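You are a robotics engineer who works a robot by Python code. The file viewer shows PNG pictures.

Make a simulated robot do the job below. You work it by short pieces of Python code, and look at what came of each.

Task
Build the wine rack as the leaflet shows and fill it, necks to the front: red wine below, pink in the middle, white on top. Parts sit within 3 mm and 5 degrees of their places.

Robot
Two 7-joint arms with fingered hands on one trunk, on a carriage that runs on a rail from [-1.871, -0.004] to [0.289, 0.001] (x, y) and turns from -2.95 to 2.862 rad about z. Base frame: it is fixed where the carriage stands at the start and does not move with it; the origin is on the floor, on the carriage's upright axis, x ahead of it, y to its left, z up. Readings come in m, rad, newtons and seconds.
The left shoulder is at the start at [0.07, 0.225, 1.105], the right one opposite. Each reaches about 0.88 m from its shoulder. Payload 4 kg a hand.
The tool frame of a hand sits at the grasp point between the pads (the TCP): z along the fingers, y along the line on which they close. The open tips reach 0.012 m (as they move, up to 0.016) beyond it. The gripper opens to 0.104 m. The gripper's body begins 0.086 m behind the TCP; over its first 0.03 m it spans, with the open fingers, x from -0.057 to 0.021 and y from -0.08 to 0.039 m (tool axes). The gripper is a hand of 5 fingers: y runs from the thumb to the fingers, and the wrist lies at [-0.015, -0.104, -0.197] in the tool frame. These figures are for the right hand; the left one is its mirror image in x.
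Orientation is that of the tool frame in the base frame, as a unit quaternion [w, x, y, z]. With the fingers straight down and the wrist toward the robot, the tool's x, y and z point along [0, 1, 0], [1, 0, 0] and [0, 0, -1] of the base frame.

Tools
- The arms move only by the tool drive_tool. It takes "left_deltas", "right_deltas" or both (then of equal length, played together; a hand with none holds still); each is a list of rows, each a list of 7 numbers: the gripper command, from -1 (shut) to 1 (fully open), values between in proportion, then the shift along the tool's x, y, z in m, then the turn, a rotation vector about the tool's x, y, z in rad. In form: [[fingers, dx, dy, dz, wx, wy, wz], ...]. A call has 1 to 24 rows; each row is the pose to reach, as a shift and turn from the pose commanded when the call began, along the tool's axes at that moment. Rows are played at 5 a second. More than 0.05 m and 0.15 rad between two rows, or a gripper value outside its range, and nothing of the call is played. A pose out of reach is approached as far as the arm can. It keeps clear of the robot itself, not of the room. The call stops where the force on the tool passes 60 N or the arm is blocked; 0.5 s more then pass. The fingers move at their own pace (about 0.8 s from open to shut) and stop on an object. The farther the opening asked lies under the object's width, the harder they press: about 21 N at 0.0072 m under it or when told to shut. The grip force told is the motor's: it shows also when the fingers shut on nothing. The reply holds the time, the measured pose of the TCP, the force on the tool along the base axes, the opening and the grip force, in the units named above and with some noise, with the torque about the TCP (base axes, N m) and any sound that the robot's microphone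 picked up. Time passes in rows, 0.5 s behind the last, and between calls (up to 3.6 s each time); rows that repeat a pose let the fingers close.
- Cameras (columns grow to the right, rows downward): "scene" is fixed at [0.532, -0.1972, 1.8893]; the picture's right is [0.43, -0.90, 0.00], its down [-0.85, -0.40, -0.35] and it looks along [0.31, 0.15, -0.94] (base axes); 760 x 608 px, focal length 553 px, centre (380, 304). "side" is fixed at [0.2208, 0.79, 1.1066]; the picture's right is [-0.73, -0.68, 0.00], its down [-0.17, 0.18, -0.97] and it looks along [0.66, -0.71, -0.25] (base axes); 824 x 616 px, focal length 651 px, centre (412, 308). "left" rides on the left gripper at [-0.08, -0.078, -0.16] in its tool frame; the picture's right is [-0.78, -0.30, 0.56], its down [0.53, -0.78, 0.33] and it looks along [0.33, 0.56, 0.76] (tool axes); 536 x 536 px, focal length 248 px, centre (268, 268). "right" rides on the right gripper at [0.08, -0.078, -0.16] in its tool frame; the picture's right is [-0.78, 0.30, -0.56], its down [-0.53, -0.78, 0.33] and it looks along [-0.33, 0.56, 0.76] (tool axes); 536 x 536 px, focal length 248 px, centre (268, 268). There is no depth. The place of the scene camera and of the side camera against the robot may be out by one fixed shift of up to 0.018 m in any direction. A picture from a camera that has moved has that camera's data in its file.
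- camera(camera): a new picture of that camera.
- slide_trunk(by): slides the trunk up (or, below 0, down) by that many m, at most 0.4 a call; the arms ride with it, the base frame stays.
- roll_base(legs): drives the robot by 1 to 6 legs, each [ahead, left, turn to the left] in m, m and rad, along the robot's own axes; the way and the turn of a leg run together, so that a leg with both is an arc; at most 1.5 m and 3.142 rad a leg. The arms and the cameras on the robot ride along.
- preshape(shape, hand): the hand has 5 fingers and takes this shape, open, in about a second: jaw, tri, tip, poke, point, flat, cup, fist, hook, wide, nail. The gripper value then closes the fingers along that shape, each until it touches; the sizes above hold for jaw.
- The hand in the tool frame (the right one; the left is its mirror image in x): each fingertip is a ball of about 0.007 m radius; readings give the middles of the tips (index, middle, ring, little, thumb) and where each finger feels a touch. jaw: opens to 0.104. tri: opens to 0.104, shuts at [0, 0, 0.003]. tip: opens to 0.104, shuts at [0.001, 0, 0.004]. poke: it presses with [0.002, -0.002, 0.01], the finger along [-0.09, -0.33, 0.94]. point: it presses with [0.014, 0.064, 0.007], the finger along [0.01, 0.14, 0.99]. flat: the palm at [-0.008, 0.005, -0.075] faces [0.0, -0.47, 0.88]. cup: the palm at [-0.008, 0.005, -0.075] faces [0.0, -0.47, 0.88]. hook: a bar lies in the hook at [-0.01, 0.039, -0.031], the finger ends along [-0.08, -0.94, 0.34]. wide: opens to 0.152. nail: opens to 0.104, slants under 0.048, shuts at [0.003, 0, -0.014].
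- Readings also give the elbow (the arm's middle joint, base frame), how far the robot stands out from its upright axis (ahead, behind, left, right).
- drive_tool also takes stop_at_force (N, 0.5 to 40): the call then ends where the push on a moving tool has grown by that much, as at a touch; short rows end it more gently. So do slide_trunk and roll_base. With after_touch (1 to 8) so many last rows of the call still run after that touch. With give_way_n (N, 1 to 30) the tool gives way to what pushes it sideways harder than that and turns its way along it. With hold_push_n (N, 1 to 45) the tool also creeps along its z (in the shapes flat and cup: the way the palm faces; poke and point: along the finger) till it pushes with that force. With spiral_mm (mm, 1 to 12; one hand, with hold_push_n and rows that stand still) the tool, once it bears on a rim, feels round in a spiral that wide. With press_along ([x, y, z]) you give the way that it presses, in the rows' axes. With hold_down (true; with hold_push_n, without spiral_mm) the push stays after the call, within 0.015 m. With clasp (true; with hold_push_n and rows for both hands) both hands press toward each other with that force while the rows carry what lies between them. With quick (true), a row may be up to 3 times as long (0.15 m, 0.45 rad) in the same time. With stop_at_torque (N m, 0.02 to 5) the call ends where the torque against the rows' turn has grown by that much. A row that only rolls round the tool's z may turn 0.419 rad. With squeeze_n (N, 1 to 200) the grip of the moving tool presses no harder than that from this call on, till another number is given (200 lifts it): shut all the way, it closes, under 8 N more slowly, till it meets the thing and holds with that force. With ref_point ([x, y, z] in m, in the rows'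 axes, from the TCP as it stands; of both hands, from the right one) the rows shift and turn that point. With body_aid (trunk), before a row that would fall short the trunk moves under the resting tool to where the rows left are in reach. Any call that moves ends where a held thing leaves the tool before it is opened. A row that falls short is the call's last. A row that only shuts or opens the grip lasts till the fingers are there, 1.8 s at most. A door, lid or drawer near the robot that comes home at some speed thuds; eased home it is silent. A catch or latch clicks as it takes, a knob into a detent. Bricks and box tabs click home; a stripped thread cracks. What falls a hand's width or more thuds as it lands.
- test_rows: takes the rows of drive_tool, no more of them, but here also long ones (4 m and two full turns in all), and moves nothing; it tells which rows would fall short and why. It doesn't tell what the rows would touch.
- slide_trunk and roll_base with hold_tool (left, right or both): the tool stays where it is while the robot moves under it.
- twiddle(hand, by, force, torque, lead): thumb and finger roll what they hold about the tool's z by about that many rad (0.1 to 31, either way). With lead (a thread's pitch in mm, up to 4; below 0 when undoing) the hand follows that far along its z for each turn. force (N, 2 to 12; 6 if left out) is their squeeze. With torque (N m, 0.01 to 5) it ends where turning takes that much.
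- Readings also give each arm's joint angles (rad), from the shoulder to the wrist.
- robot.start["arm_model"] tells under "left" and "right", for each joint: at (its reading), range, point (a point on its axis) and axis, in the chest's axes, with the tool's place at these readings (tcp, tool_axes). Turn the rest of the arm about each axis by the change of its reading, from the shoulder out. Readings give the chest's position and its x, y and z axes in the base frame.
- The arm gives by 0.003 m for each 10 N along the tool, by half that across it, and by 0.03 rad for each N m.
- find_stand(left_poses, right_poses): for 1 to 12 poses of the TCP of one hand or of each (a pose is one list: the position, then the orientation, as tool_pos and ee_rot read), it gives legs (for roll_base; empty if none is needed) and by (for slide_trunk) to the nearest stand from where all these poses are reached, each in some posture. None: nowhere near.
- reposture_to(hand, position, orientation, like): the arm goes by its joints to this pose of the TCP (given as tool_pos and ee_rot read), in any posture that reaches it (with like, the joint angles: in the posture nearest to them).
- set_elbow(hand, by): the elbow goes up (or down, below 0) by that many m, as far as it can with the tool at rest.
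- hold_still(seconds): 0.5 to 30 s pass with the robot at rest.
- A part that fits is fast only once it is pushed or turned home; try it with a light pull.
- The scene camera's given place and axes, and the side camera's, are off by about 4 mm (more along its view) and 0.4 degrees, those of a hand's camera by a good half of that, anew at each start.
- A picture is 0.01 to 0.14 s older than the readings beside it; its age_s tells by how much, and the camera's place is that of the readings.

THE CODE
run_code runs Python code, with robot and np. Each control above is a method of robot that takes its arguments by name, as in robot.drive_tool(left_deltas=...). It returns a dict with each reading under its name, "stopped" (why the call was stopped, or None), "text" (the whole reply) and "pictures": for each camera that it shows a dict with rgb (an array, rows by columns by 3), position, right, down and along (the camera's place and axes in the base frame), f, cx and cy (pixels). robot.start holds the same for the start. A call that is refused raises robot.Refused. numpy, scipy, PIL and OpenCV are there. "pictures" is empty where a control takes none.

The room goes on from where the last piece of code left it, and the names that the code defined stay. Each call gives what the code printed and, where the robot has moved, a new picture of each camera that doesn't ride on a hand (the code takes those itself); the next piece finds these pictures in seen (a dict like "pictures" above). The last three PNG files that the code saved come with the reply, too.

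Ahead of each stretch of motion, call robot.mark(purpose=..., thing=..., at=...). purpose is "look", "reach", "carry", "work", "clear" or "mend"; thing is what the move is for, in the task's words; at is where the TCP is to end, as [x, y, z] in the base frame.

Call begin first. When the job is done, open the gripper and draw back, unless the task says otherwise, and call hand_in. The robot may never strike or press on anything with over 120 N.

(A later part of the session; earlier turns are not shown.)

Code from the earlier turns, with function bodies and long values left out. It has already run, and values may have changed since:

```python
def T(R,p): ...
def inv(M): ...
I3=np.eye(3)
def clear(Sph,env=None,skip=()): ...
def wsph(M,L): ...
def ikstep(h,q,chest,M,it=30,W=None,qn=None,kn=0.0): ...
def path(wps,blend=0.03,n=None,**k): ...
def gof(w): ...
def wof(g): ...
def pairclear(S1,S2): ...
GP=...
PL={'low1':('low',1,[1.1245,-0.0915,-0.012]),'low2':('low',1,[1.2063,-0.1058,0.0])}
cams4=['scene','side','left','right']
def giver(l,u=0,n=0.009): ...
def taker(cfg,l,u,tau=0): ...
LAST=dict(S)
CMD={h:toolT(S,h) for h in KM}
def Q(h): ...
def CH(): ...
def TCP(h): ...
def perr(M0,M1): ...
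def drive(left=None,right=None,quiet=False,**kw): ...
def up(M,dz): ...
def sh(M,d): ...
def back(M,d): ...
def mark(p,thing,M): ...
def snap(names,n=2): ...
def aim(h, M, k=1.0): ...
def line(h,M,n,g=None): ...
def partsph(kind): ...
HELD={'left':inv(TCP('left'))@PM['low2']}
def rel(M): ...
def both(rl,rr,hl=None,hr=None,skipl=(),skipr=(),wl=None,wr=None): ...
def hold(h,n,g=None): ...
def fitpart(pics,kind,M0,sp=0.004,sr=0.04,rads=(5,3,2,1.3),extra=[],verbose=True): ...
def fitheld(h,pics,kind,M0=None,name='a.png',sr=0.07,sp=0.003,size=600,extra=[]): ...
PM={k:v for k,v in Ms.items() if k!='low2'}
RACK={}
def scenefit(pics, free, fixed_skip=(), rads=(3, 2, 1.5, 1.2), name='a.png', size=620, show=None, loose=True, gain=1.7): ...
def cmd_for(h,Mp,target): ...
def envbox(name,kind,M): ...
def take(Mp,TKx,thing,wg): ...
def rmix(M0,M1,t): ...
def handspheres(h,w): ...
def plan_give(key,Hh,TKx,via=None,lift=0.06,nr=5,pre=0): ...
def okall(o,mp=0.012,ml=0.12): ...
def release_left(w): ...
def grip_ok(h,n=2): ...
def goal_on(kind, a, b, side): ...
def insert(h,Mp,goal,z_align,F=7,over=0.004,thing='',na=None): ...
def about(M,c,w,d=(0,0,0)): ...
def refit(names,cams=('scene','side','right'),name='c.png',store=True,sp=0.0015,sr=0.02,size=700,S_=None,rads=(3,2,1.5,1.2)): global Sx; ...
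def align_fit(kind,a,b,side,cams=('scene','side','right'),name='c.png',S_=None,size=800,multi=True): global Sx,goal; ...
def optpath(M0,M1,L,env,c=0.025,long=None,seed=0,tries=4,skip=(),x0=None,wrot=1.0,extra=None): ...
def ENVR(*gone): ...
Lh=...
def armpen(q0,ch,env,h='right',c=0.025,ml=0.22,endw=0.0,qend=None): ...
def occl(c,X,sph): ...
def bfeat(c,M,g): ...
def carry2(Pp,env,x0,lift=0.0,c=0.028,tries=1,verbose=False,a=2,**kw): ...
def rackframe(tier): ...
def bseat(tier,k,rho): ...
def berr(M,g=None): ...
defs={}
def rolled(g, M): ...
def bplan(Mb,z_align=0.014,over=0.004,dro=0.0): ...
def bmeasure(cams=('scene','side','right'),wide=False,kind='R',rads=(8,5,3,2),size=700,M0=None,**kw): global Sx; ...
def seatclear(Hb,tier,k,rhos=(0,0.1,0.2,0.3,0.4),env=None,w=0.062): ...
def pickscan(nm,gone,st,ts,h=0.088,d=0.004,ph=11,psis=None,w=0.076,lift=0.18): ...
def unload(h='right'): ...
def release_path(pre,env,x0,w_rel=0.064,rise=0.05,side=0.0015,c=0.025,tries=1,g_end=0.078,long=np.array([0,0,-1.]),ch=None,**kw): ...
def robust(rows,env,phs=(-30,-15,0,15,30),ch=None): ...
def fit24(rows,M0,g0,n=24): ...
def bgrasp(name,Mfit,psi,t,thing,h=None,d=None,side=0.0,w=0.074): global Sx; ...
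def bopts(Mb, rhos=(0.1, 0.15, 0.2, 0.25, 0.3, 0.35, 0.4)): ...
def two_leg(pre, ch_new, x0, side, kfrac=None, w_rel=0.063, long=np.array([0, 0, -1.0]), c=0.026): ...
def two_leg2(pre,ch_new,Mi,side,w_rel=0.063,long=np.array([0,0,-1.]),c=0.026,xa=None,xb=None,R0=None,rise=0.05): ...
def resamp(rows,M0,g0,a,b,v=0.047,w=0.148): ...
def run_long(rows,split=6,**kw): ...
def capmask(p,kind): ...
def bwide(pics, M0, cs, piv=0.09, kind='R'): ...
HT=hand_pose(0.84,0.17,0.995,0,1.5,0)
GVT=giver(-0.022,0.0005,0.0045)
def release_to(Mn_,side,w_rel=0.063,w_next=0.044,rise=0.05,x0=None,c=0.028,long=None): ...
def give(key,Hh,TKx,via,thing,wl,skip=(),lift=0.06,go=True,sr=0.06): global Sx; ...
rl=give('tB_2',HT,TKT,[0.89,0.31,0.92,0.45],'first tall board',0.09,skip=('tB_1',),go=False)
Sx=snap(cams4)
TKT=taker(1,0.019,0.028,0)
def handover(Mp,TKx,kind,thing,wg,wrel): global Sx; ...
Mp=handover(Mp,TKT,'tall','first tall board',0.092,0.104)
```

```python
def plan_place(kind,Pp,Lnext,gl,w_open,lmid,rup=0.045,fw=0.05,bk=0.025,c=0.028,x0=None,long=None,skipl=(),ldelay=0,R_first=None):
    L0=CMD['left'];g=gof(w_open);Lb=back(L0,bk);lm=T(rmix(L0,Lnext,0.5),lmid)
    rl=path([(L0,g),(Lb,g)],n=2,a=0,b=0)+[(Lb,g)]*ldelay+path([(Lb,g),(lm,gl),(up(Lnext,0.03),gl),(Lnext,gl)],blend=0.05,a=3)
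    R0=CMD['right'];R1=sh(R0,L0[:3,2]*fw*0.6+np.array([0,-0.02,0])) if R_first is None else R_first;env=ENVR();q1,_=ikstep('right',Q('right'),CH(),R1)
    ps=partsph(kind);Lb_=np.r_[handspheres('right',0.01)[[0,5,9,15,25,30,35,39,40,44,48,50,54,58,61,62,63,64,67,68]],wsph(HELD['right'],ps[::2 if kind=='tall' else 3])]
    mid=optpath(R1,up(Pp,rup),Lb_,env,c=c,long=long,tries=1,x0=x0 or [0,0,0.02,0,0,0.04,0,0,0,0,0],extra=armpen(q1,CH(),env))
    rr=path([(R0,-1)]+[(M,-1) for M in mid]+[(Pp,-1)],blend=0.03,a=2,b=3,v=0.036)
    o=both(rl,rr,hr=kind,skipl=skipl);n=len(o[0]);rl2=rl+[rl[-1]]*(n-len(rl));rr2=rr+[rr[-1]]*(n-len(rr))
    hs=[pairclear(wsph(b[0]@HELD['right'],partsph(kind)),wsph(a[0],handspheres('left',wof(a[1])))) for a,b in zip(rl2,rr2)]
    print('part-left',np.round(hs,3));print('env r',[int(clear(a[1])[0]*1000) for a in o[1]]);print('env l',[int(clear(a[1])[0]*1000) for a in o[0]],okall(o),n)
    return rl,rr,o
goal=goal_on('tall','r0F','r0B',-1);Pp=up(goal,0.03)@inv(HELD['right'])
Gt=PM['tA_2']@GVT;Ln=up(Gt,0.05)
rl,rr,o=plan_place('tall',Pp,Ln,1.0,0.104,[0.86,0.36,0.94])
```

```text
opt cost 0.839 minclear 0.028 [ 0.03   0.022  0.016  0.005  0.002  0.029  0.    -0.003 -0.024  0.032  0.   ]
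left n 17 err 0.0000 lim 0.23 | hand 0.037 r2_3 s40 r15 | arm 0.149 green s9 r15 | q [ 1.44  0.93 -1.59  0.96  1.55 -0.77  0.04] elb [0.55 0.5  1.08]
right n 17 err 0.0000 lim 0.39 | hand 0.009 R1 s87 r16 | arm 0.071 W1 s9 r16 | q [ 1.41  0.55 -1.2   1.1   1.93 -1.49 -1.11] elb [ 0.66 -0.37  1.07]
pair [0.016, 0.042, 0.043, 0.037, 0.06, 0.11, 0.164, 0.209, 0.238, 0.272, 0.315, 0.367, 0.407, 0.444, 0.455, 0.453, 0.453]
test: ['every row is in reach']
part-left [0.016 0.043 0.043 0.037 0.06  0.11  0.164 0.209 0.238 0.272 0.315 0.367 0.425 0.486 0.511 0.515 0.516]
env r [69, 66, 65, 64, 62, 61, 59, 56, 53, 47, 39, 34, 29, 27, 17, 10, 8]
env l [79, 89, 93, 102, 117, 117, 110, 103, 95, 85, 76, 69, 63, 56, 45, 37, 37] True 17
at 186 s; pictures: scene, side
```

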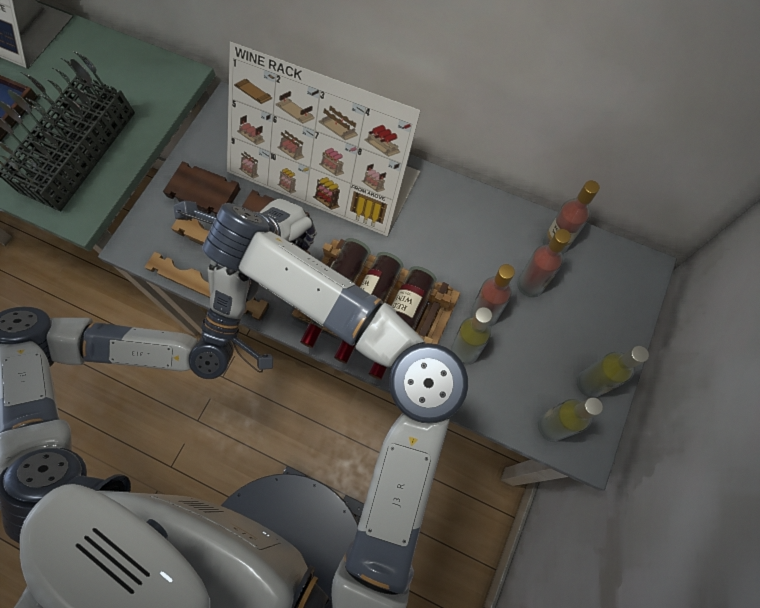

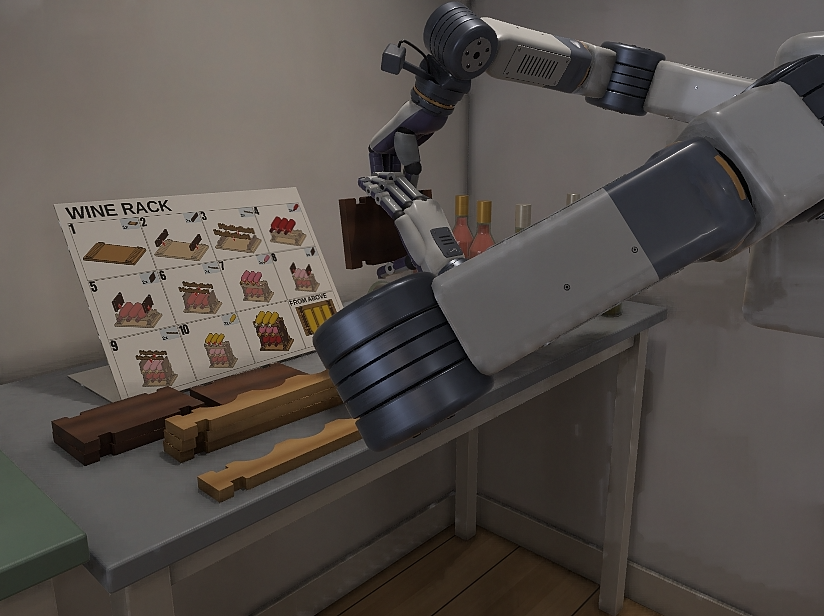

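```python
mark('carry','first tall board',goal@inv(HELD['right']));r=drive(left=rl,right=rr)
Mp,g2,Ms,cs=align_fit('tall','r0F','r0B',-1)
```

```text
t 190.2 stopped: None | base [0.2826, 0.0009, 0.038] z 1.1095
  * right_touch : [[0.007, 0.0065, 0.0044], [-0.01, 0.0049, 0.004], [-0.027, 0.0033, -0.0001], None, [-0.0009, -0.0092, 0.0031]]
  * left joints allow a turn about the tool's z of : [0.698, -1.571]
  * right joints allow a turn about the tool's z of : [4.014, -0.698]
  left [0.9715, 0.51, 0.8347] err [-3.6  1.1  1.5  5.7  0.1  8. ] F [0.5, -0.1, -0.1] Tq [0.0, 0.0, 0.0] open 0.1036 grip 0.0 
     q [ 1.4   0.95 -1.51  0.98  1.48 -0.8   0.07] elb [0.5495, 0.4998, 1.0752] sw 2
  right [0.9141, -0.122, 0.9251] err [ 1.6 -0.5 -0.8 -3.9  5.3  3.9] F [-0.6, -0.1, 0.2] Tq [-0.01, -0.05, 0.02] open 0.0056 grip 21.0 
     q [ 1.4   0.53 -1.18  1.07  1.9  -1.51 -1.12] elb [0.6658, -0.3673, 1.0626] sw -20
multi [  2.3  -0.1  -1.3  -6.3 -14.9  27.7] [0.78 0.78 0.78 0.78 0.78 0.78 0.78 0.65 0.49]
fit: [(680, 0.13), (1066, 0.21), (745, 0.19)]
  obj 0 tall moved [ 0.1  0.1 -0.5 -0.8  3.   1.7] sd [0.2 0.2 0.5 2.3 3.8 2.4]
  pic shifts [[-0.0, -0.0, 0.1, 0.0, -0.0, 0.0], [0.0, -0.1, 0.3, 0.0, 0.3, -0.0], [-0.1, 1.0, -0.8, -0.3, 1.2, -0.7]]
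  in-hand change [ 2.8 -2.1  0.7 -0.4  1.7  0.7]  part vs goal [ 4.3 27.2  1.4 -0.6  1.9  0.4]
fit: [(678, 0.13), (1064, 0.2), (745, 0.17)]
  obj 0 tall moved [ 0.1  0.  -0.  -0.1  0.4  0.2] sd [0.2 0.2 0.5 2.3 3.8 2.4]
  obj 1 rail moved [ 0.3  0.2  0.2 -1.1  3.2  0.5] sd [ 0.3  0.3  0.4  3.8 11.4  2. ]
  obj 2 rail moved [ 0.   0.3  0.4 -2.3 -3.4 -1.2] sd [ 0.3  0.4  0.5  5.5 11.7  3.2]
  pic shifts [[0.0, 0.0, 0.1, -0.0, -0.0, 0.1], [0.1, -0.1, 0.2, -0.1, 0.3, 0.1], [0.1, 1.0, -0.8, -0.4, 1.5, -0.6]]
  r0F vs stored [-0.2  0.2 -0.3 -0.2  0.   0.1]
  r0B vs stored [-0.3  0.4 -0.   0.2 -0.1  0.1]
  goal moved [ 0.1  0.5 -0.3  0.   0.1  0. ]  part vs new goal [ 4.2 26.7  1.6 -0.6  1.8  0.4]
  notch offset at r0F [ 4.6 -3.6 26.6]
  notch offset at r0B [ 4.5 -0.4 26.9]
at 190 s; pictures: scene, side, c.png
```

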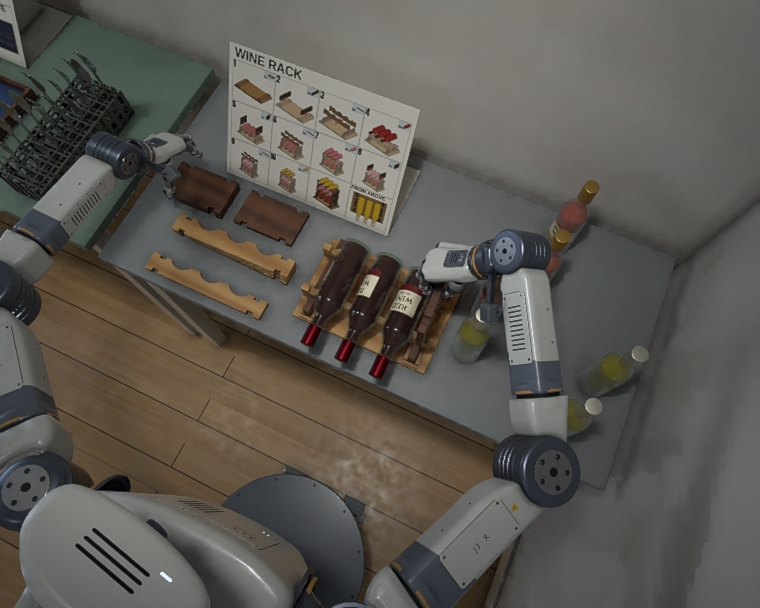

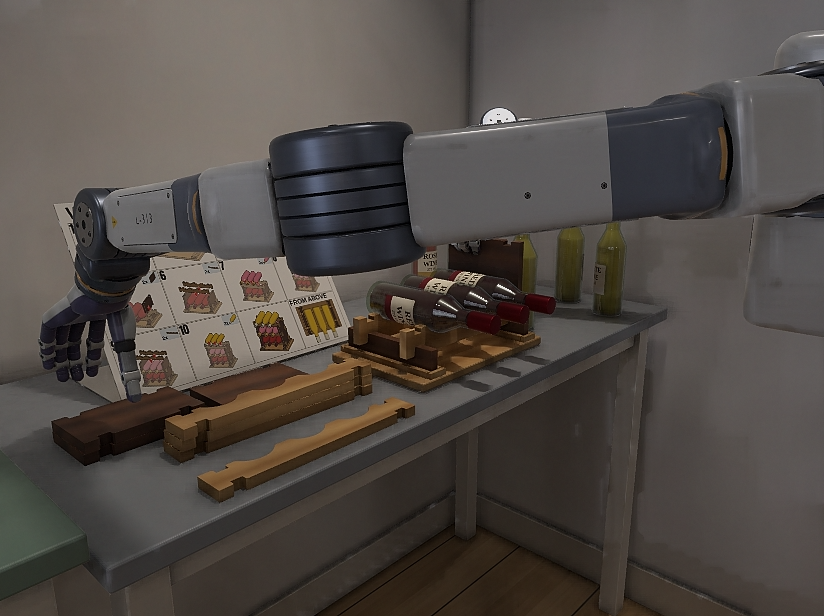

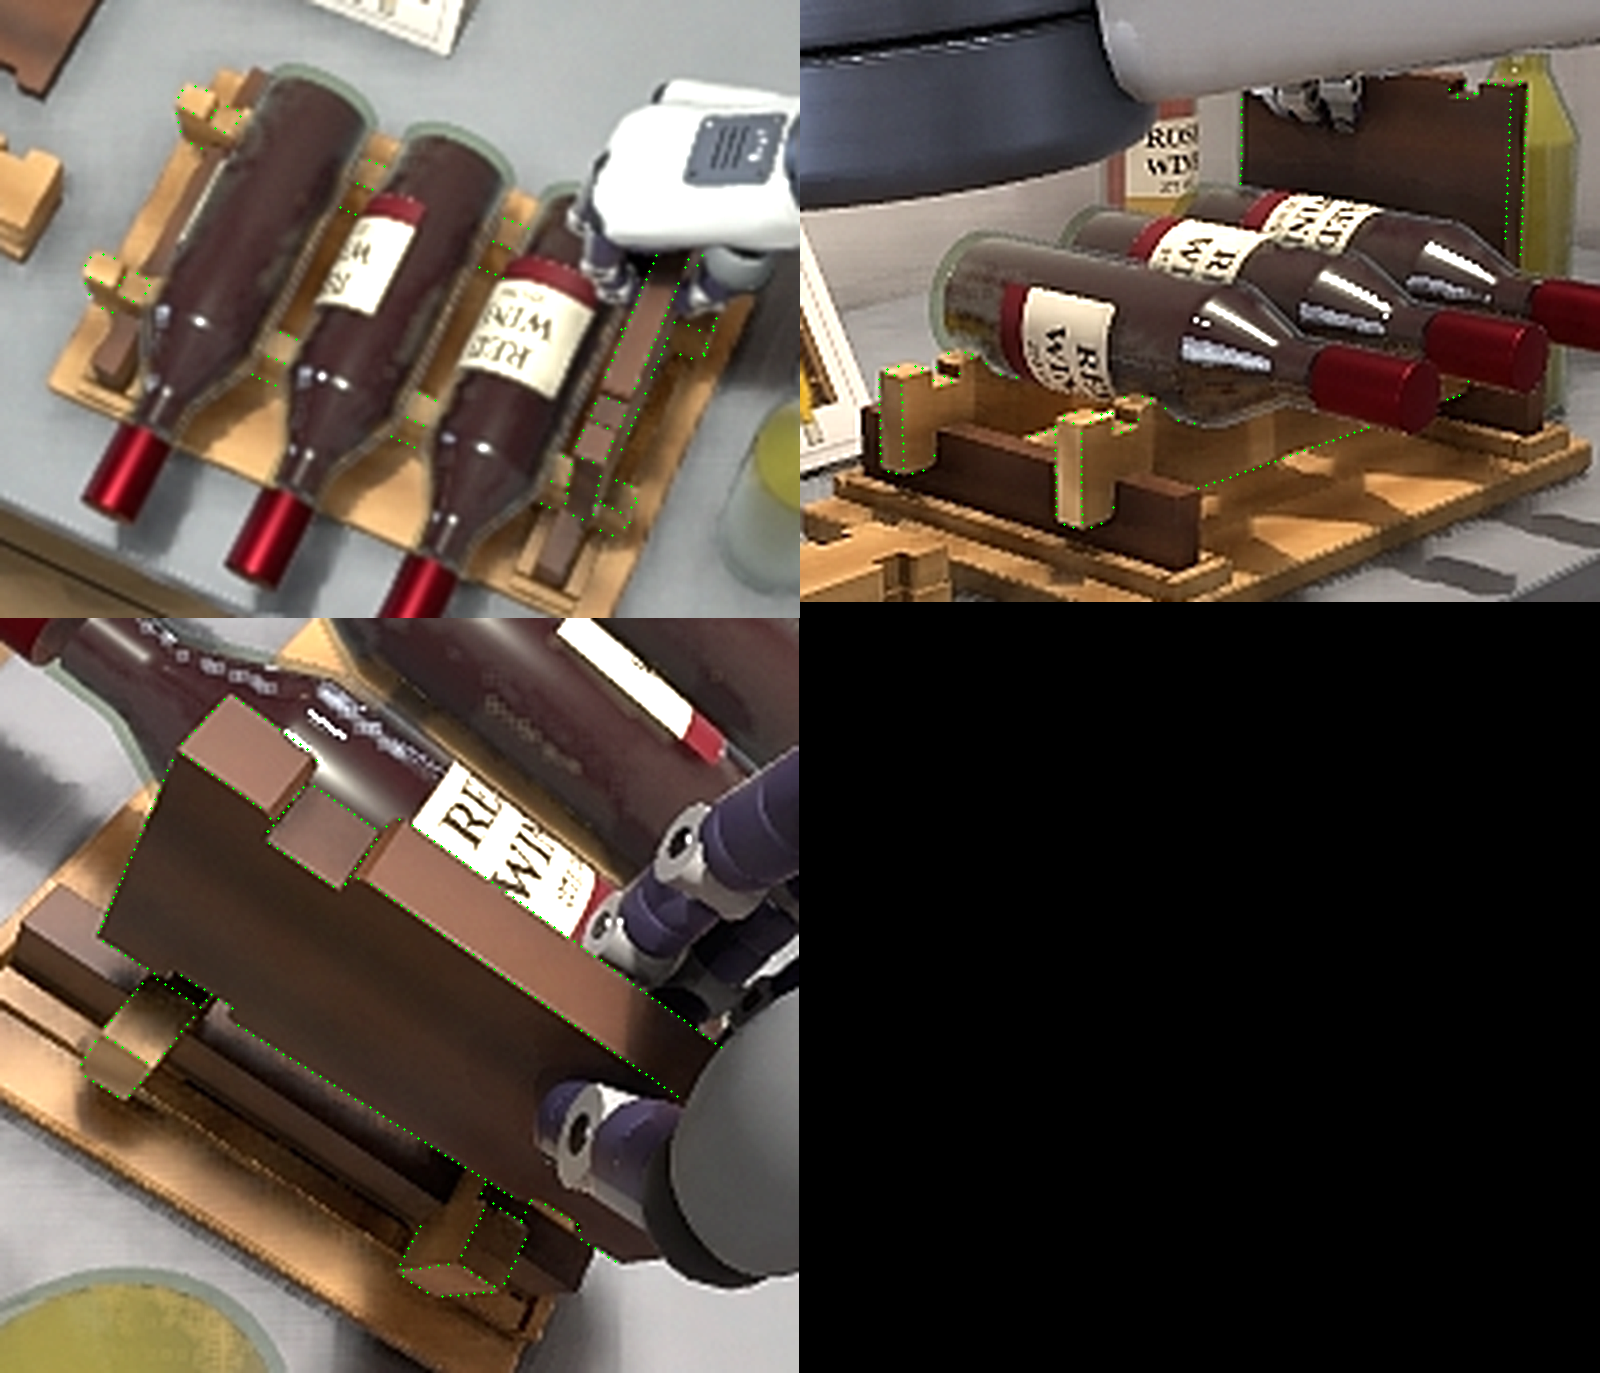

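```python
goal=g2
print(clear(wsph(cmd_for('right',Mp,up(goal,-0.003)),handspheres('right',0.01))))
r=insert('right',Mp,goal,0.020,F=7,over=0.004,thing='first tall board',na=2)
Mp,g2,Ms,cs=align_fit('tall','r0F','r0B',-1,multi=False,size=600)
```

```text
(0.011744121879839229, 'R1', 10)
t 192.1 stopped: None | base [0.2826, 0.0009, 0.038] z 1.1098
  * right_touch : [[0.0078, 0.0055, 0.0042], [-0.0113, 0.0042, 0.0033], [-0.027, 0.0041, -0.0005], None, [0.0005, -0.0086, 0.0025]]
  * right joints allow a turn about the tool's z of : [4.014, -0.873]
  right [0.9108, -0.1212, 0.8975] err [ 2.3 -0.5  2.4 -5.6  4.   3.8] F [0.4, -0.5, 2.4] Tq [-0.02, 0.0, -0.04] open 0.0057 grip 21.1 
     q [ 1.36  0.56 -1.22  1.11  1.92 -1.43 -1.12] elb [0.6582, -0.3749, 1.0562] sw -17
went down 27.6 of 26.8
fit: [(678, 0.13), (1057, 0.2), (723, 0.17)]
  obj 0 tall moved [-0.7  0.3  0.  -3.5  2.4 -2.3] sd [0.2 0.2 0.3 2.3 3.9 2.6]
  obj 1 rail moved [ 0.4  0.2  0.1 -0.2 -1.   1.5] sd [ 0.3  0.3  0.3  3.7 10.8  1.9]
  obj 2 rail moved [-0.1  0.2  0.4 -2.1 -0.7 -2. ] sd [ 0.3  0.4  0.5  5.4 11.1  3.4]
  pic shifts [[-0.0, -0.1, 0.2, 0.0, -0.0, 0.1], [0.0, -0.1, 0.3, -0.0, 0.3, 0.0], [0.2, 2.7, -0.5, -1.3, 2.2, 0.4]]
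  r0F vs stored [-0.2  0.1 -0.4  0.1  0.1  0. ]
  r0B vs stored [-0.2  0.4  0.1  0.  -0.1  0.1]
  goal moved [-0.  -0.1  0.   0.  -0.1  0. ]  part vs new goal [ 0.  -0.7 -0.4 -0.3 -0.  -0.1]
  notch offset at r0F [-0.2  0.2 -0.4]
  notch offset at r0B [ 0.2  0.1 -0.9]
at 192 s; pictures: scene, side, c.png
```

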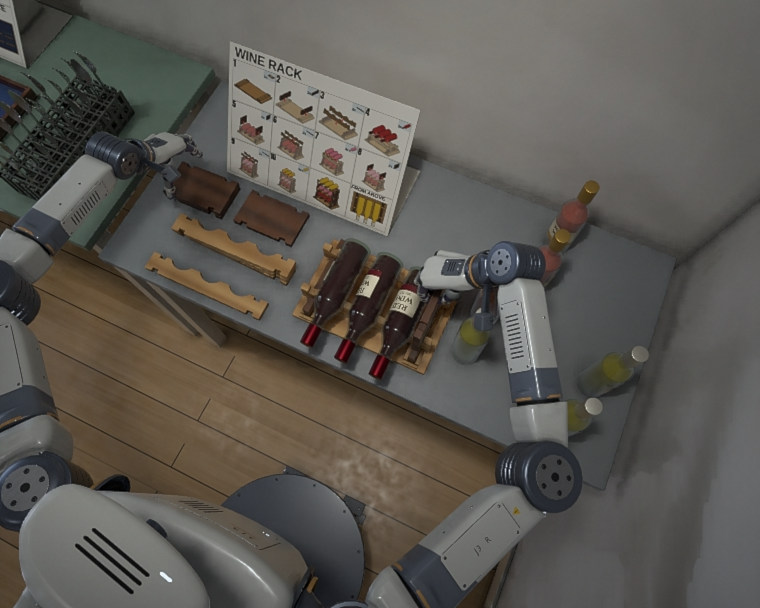

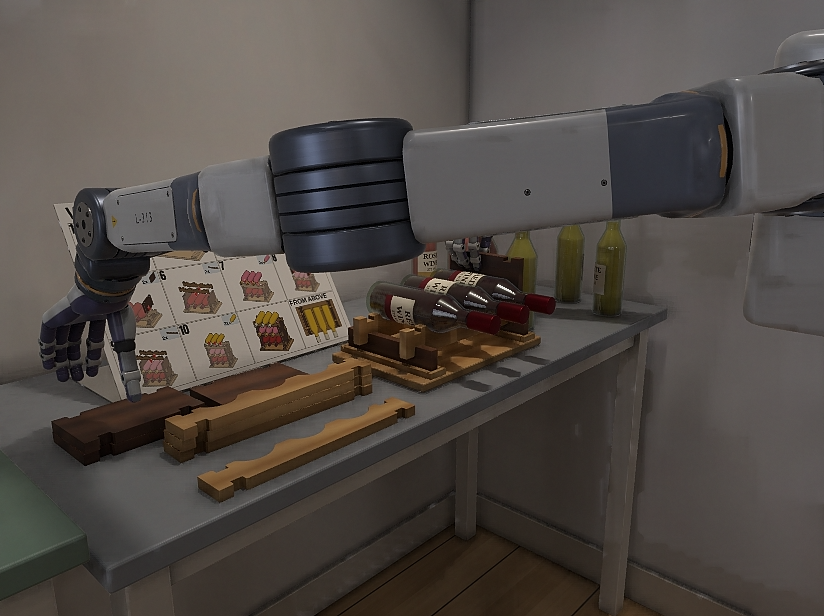

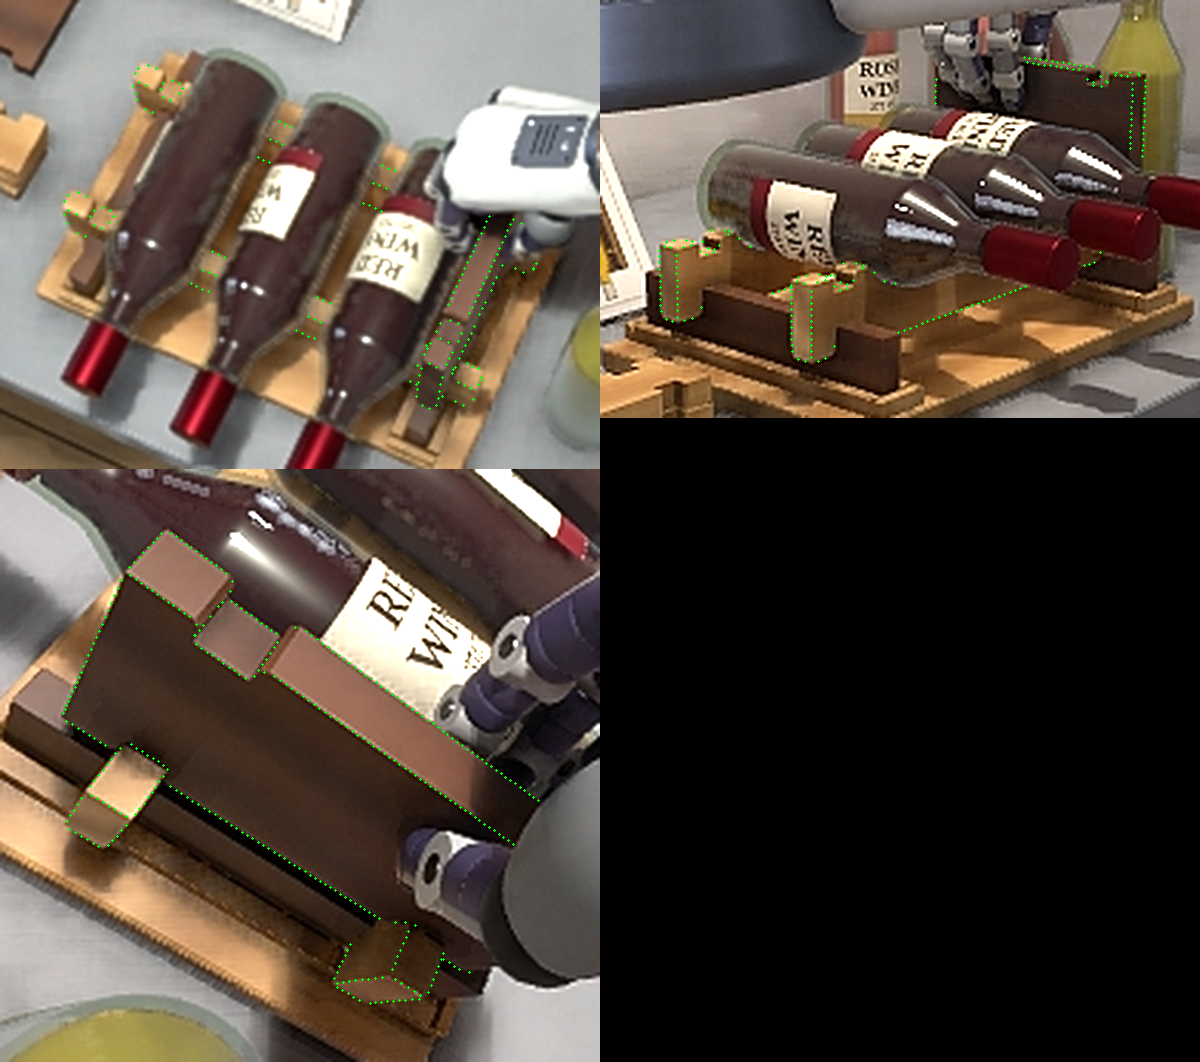

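```python
def store(name,kind,M): RACK[name]=(kind,M);envbox(name,kind,M)
def refit_loose(key,cams=('scene','side','left'),name='c.png'):
    Sl=snap(cams);kind=PL[key][0]
    (Mn,),cs=scenefit(list(Sl.values()),[(kind,PM[key],0.002,0.02)],fixed_skip=(key,),rads=(4,3,2,1.5,1.2),name=name)
    print(key,'moved',rel(inv(PM[key])@Mn));PM[key]=Mn;envbox(key,kind,Mn);return Mn
def lift_to(Mn_,w_open,w_next=0.044,rise=0.045,c=0.028,x0=None,long=None):
    R0=TCP('right');tp=np.array(LAST['right_fingertips']);R1=R0@T(I3,[0,0.6*((tp[0,1]+tp[1,1])/4+tp[4,1]/2),0]);R2=up(R1,rise);env=ENVR();g=gof(w_open);ge=gof(w_next)
    print('open clear',clear(wsph(R1,handspheres('right',w_open))),clear(wsph(up(R1,0.015),handspheres('right',w_open))))
    q2,_=ikstep('right',Q('right'),CH(),R2)
    A_=optpath(R2,Mn_,Lh,env,c=c,long=long,tries=1,x0=x0 or [0,0,0.03,0,0,0.03,0,0,0,0,0],extra=armpen(q2,CH(),env))
    return [(R1,g)]*3+path([(R1,g)]+[(M,g+(ge-g)*np.clip((i-1)/8,0,1)) for i,M in enumerate(A_)],blend=0.02,a=2,b=2,w=0.148)
store('t0R','tall',Mp);Mn=refit_loose('tA_2')
GVT=giver(-0.022,0.001,0.004);Gt=Mn@GVT;Gc=aim('left',Gt,0.7)
Tw=back(HT@TKT,0.05);rr=lift_to(Tw,0.034)
rl=hold('left',3)+line('left',Gc,5)+[(Gc,-1.0)]*6
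o=both(rl,rr,skipl=('tA_2','tA_1','table'),wl=0.102);print(okall(o),[int(clear(a[1])[0]*1000) for a in o[1]])
```

```text
fit: [(674, 0.13), (1094, 0.21), (563, 0.16)]
  obj 0 tall moved [ 0.5  0.  -0.1  1.3  0.4  1.7] sd [0.1 0.1 0.2 2.4 2.8 2. ]
  pic shifts [[-0.1, -0.1, 0.3, 0.1, -0.0, -0.1], [-0.1, -0.0, 0.4, 0.1, 0.2, -0.0], [0.6, -0.5, 0.4, -3.1, 2.7, -1.6]]
tA_2 moved [-0.   0.5 -0.1 -0.   0.1  0.1]
open clear (0.007362177819113216, 'R1', 10) (0.008392211457788512, 't0R', 0)
opt cost 0.876 minclear 0.032 [ 0.011  0.015  0.02   0.038  0.011  0.015  0.009 -0.011 -0.026  0.033  0.004]
left n 18 err 0.0000 lim 0.82 | hand 0.023 r2_1 s40 r7 | arm 0.127 green s9 r7 | q [ 1.31  0.87 -1.51  0.85  1.56 -0.71 -0.03] elb [0.56 0.48 1.05]
right n 18 err 0.0000 lim 0.34 | hand 0.007 R1 s10 r0 | arm 0.047 W1 s9 r0 | q [ 1.96 -0.06 -1.56  1.25  1.38 -1.55  1.34] elb [ 0.67 -0.17  1.24]
pair [0.454, 0.454, 0.454, 0.453, 0.452, 0.435, 0.414, 0.394, 0.375, 0.356, 0.337, 0.32, 0.305, 0.292, 0.278, 0.266, 0.26, 0.256]
test: ['every row is in reach']
True [7, 7, 7, 8, 20, 34, 52, 76, 98, 111, 123, 131, 141, 152, 163, 174, 181, 184]
at 192 s; pictures: scene, side, c.png
```

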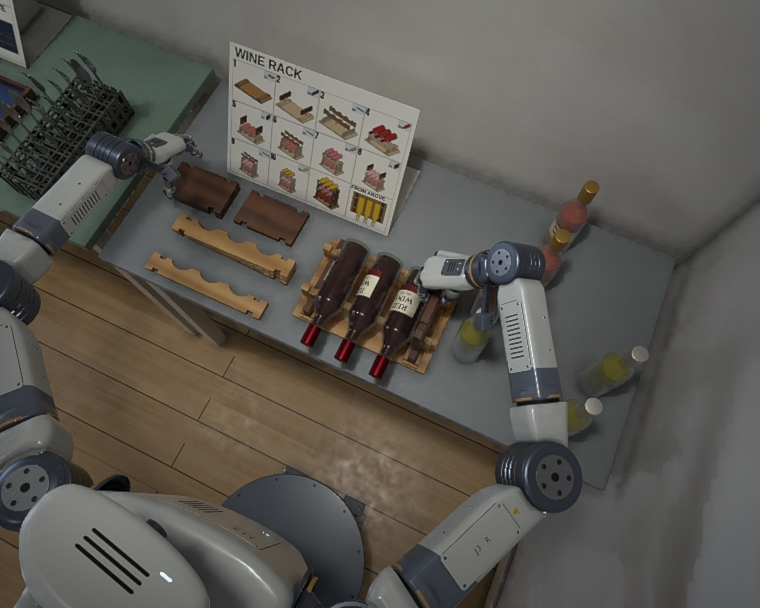

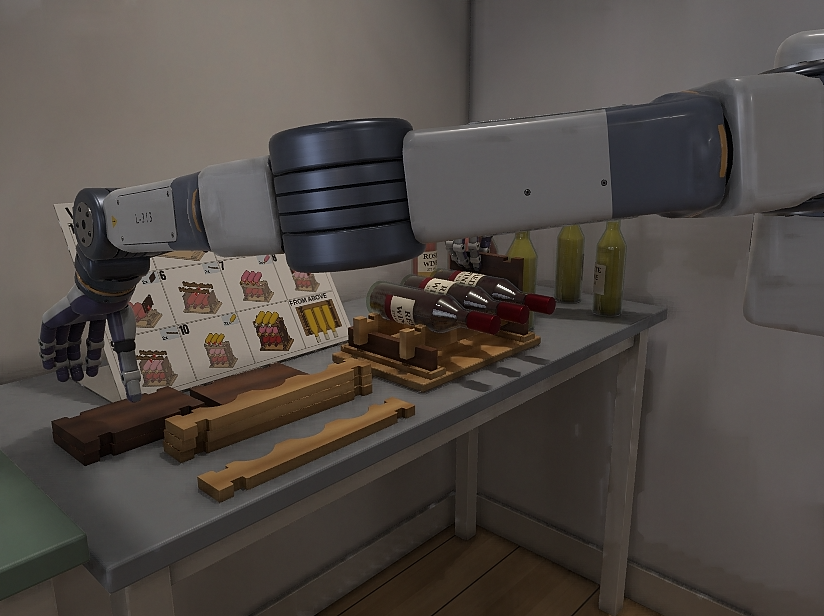

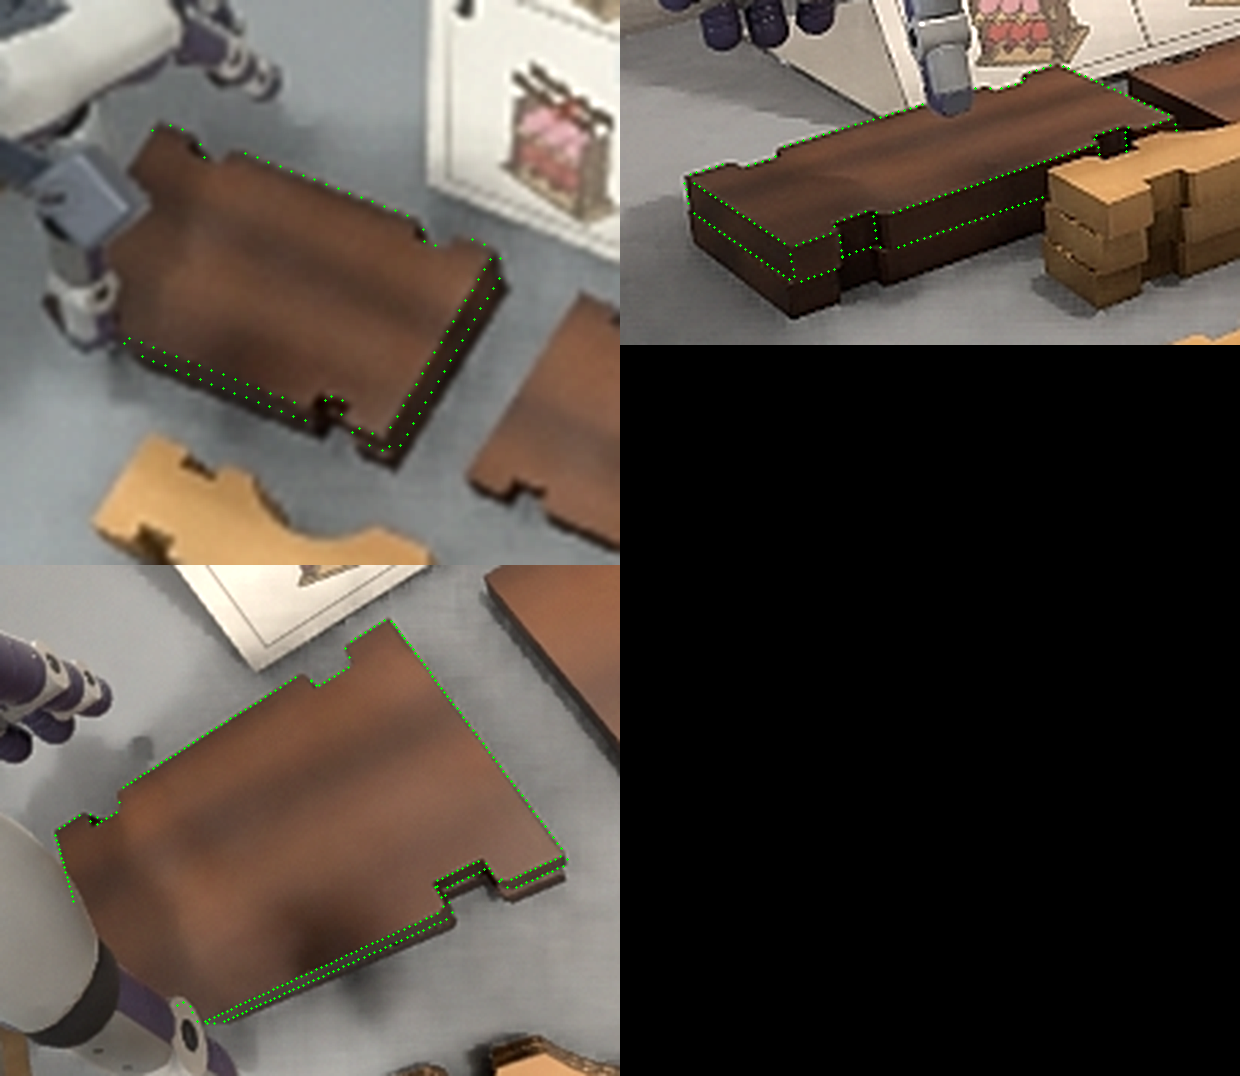

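```python
mark('reach','second tall board',Gt)
r=drive(left=rl,right=rr);HELD.pop('right',None);print(grip_ok('left'),np.round(perr(Gt,TCP('left')),1))
Ms,cs=refit(('t0R',),name='d.png',size=450)
assert grip_ok('left')
Mp=give('tA_2',HT,TKT,[0.88,0.39,0.92,0.45],'second tall board',0.09,skip=('tA_1',))
```

```text
t 196.1 stopped: None | base [0.2825, 0.0009, 0.038] z 1.1098
  * left_touch : [[-0.0063, 0.0463, 0.001], [0.0113, 0.0459, 0.0049], None, None, [-0.0001, -0.0437, 0.0005]]
  * left joints allow a turn about the tool's z of : [0.524, -1.571]
  * right joints allow a turn about the tool's z of : [0.698, -2.094]
  left [0.9753, 0.5085, 0.7842] err [-3.3  0.2  2.6  9.8 -1.7  3.4] F [0.4, 0.7, 0.7] Tq [0.0, -0.03, 0.0] open 0.0844 grip 20.7 
     q [ 1.3   0.89 -1.5   0.89  1.52 -0.71  0.  ] elb [0.5542, 0.4844, 1.0509] sw 3
  right [0.8475, 0.1516, 1.0724] err [ 2.   0.6 -0.4 -4.2 12.7  1.6] F [-0.5, -0.8, -1.0] Tq [0.01, -0.01, -0.02] open 0.0423 grip 0.0 
     q [ 1.93 -0.07 -1.53  1.23  1.36 -1.57  1.32] elb [0.6745, -0.1681, 1.2308] sw 11
True [-0.7 -0.5  1.5  5.8 -1.7 -2.2]
fit: [(319, 0.16), (1007, 0.23), (775, 0.19)]
  obj 0 tall moved [ 0.4 -0.5  0.5  6.5 -5.  -3.8] sd [0.4 0.4 0.7 7.  9.4 5.9]
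  pic shifts [[-0.2, -0.2, 0.4, -0.0, 0.0, 0.0], [-0.1, -0.0, 0.4, 0.2, 0.2, -0.1], [0.5, -0.1, -0.6, -1.0, 1.6, 1.0]]
t0R vs stored [ 0.4  0.5  0.5  0.4 -0.2  0.3] vs nominal [-0.1  1.2 -0.5  0.1 -0.2  0.2]
left n 15 err 0.0000 lim 0.31 | hand 0.029 leaflet s88 r0 | arm 0.130 green s9 r0 | q [ 0.79  0.92 -1.38  2.14 -1.28 -1.31  1.88] elb [0.5  0.49 0.96]
right n 15 err 0.0000 lim 0.34 | hand 0.185 R3 s20 r0 | arm 0.229 W1 s4 r0 | q [ 1.94 -0.06 -1.54  1.25  1.35 -1.57  1.34] elb [ 0.67 -0.17  1.23]
pair [0.252, 0.245, 0.229, 0.208, 0.191, 0.176, 0.168, 0.165, 0.135, 0.101, 0.07, 0.046, 0.035, 0.031, 0.025]
test: ['every row is in reach']
[0.371 0.355 0.329 0.3   0.273 0.24  0.205 0.169 0.134 0.1   0.069 0.045 0.036 0.032 0.03 ]
env [0.029 0.033 0.04  0.044 0.053 0.062 0.071 0.081 0.089 0.098 0.092 0.084 0.072 0.068 0.069]
t 199.6 stopped: None | base [0.2825, 0.0009, 0.038] z 1.1098
  * left_touch : [[-0.0058, 0.045, 0.0019], [0.0112, 0.0446, 0.0041], None, None, [-0.0009, -0.0444, -0.0001]]
  * left joints allow a turn about the tool's z of : [4.712, -2.967]
  left [0.8328, 0.1902, 0.9971] err [-1.8 -1.3  1.1  6.3  3.2  2.8] F [-0.5, 0.4, -1.6] Tq [0.04, -0.01, 0.03] open 0.0859 grip 20.7 
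     q [ 0.8   0.93 -1.4   2.15 -1.26 -1.32  1.86] elb [0.4967, 0.4934, 0.9597] sw -9
multi [-3.   0.7 -0.9 20.3 -6.3 19.5] [0.75 0.7  0.66 0.65 0.64 0.63 0.6  0.52 0.42]
fit: [(0, None), (59, 0.17), (131, 0.07), (57, 0.1)]
  moved [-0.7 -0.5 -0.2 -5.2  2.1 -6.1] sd [0.8 0.7 0.7 2.8 6.4 3.7]
  change in part frame [-0.3 -1.7  3.1  0.2  0.8 -0.8]
at 200 s; pictures: scene, side, d.png, c.png
```

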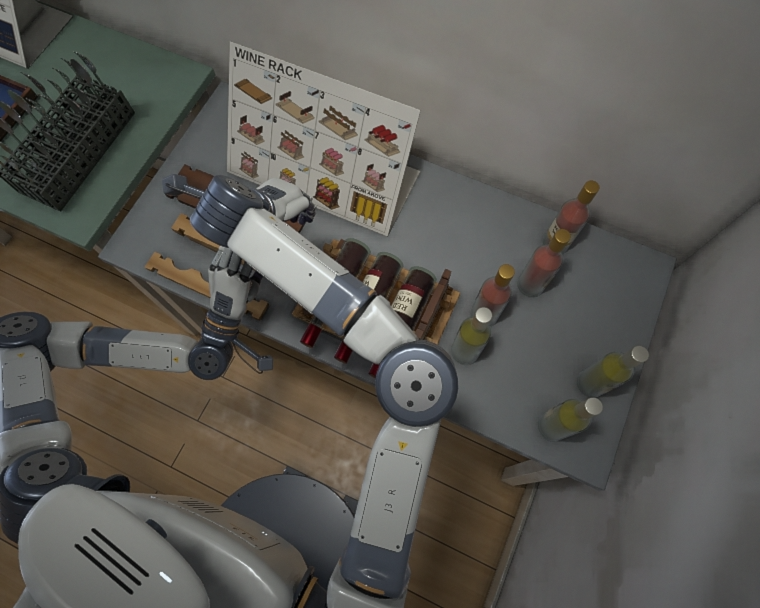

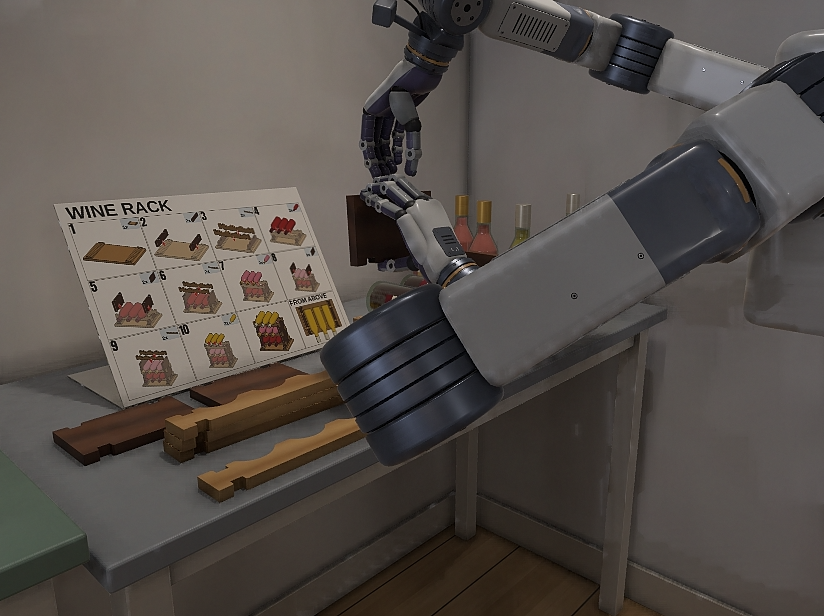

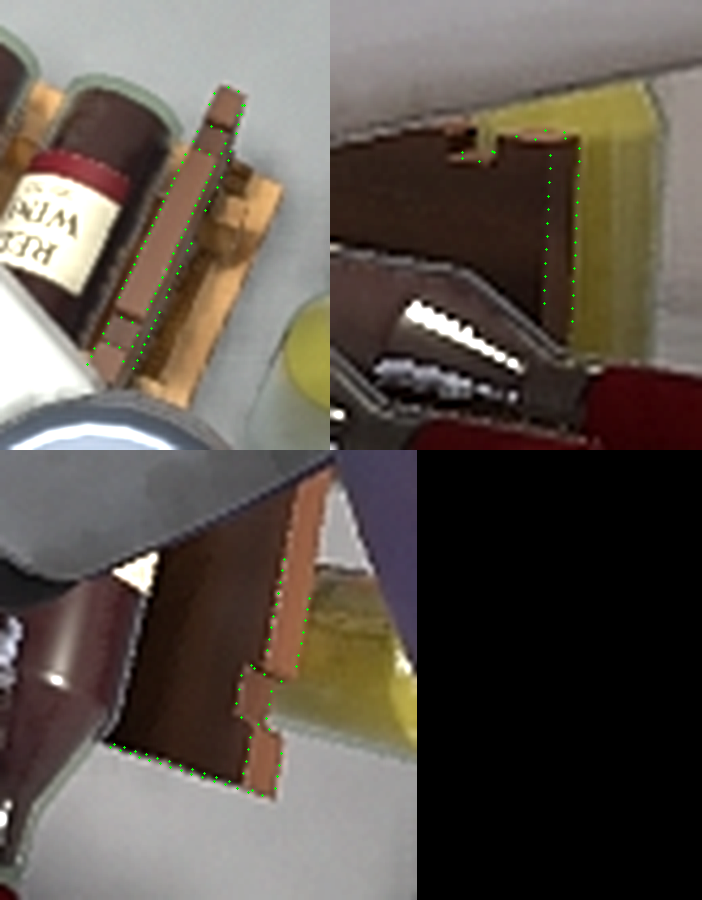

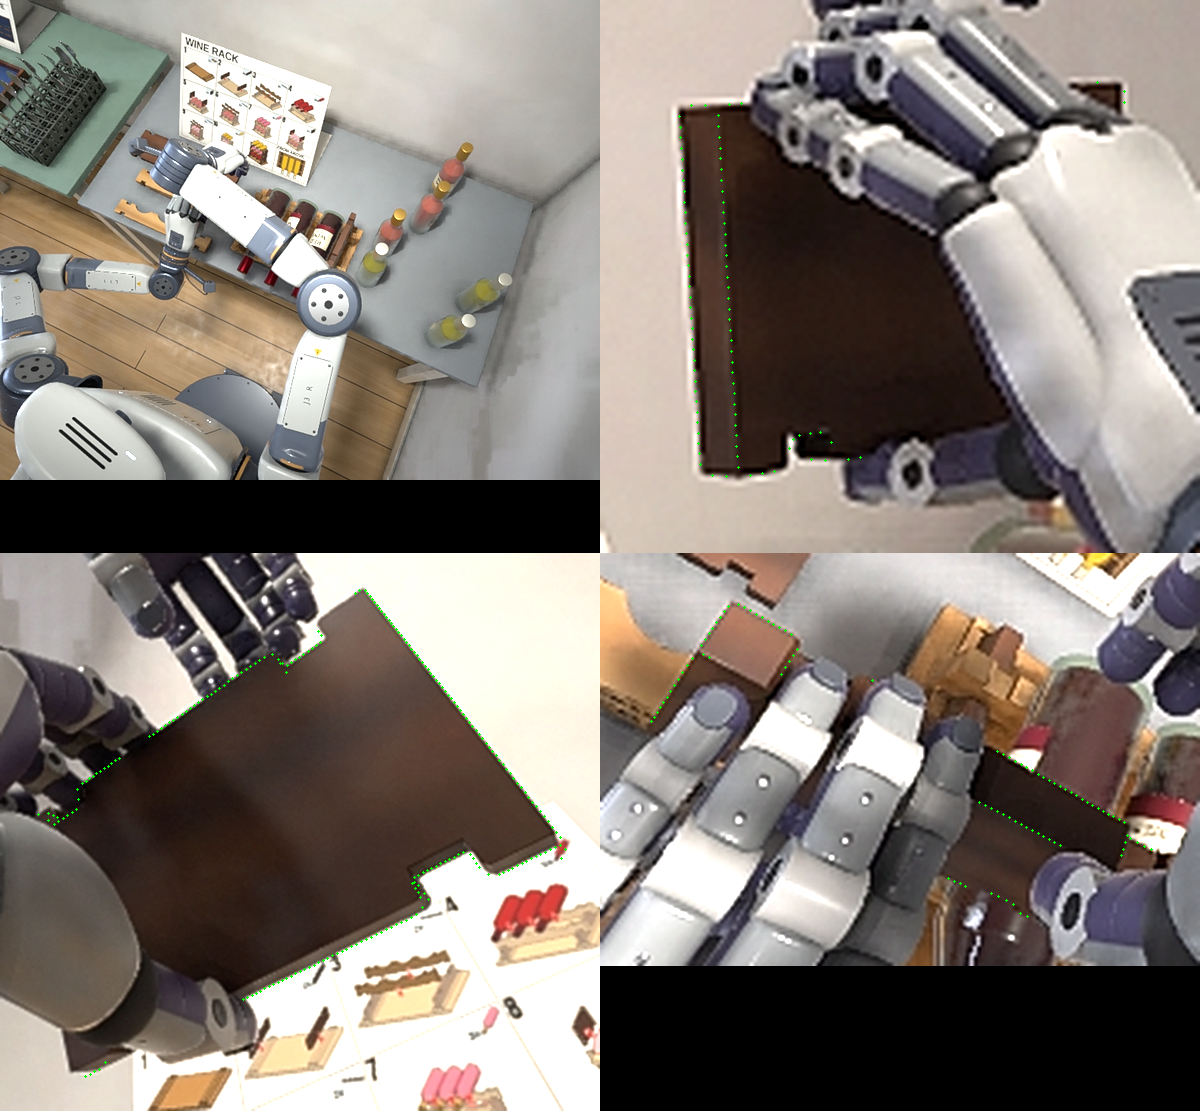

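```python
M0=Mp@T(I3,[0,0.0015,-0.003]);Mq,cs=fitpart(list(Sx.values()),'tall',M0,rads=(2.5,2,1.5,1.2));print(rel(inv(Mp)@Mq))
Mp=Mq if abs((inv(Mp)@Mq)[2,3])<0.005 else Mp
Mp=handover(Mp,TKT,'tall','second tall board',0.086,0.104)
```

```text
fit: [(0, None), (60, 0.16), (132, 0.08), (29, 0.16)]
  moved [-1.4 -0.3 -1.3 -1.3 -9.8  3.7] sd [0.8 0.7 0.7 2.8 7.6 4.5]
[ 0.3  0.1 -1.7  0.6  0.2  0.1]
hand gap 0.014 corr [  5.5   3.7   0.6 -24.2  23.4 -15.5]
t 203.6 stopped: None | base [0.2825, 0.0009, 0.038] z 1.1063
  * left_mean force : [0.6, 0.02, -1.62]
  * left_touch : [[-0.0051, 0.045, 0.0016], [0.0105, 0.0454, 0.0035], None, None, [-0.0002, -0.0445, -0.0004]]
  * right_mean force : [-0.75, 0.29, 0.35]
  * right_touch : [[0.0064, 0.0038, 0.0041], [-0.0098, 0.0034, 0.0042], [-0.0284, 0.0026, 0.0014], [-0.0417, 0.0006, -0.0119], [-0.0001, -0.0096, 0.003]]
  * right joints allow a turn about the tool's z of : [0.873, -2.269]
  right [0.8394, 0.1487, 1.022] err [  1.9   0.2  -0.2 -10.7  13.9   6.7] F [-2.0, -0.5, 0.7] Tq [-0.01, 0.03, 0.1] open 0.0047 grip 20.9 
     q [ 1.88 -0.02 -1.59  1.37  1.3  -1.5   1.42] elb [0.6811, -0.1849, 1.2094] sw 12
  left 0.0845 21.3 [2.1, 0.5, -2.6]
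released: left 0.1016 right 0.0046 21.0 [[0.007, 0.0049, 0.0053], [-0.0092, 0.0027, 0.0031], [-0.0264, 0.0009, 0.0002], None, [0.0002, -0.0099, 0.0029]]
multi [ -0.1  -0.7   0.6 -45.2  51.7 -12.1] [0.61 0.59 0.56 0.47 0.47 0.46 0.43 0.36 0.29]
fit: [(0, None), (69, 0.11), (177, 0.16), (44, 0.2)]
  moved [  0.    0.6  -0.6  -2.5 -18.    5.9] sd [0.7 0.7 0.7 2.8 4.3 3.6]
  change in part frame [ 1.4 -0.8  1.1 -1.7 -0.6  2.9]
in hand [-0.5  1.1  0.  -1.4  1.9 -7. ]
at 205 s; pictures: scene, side, c.png
```

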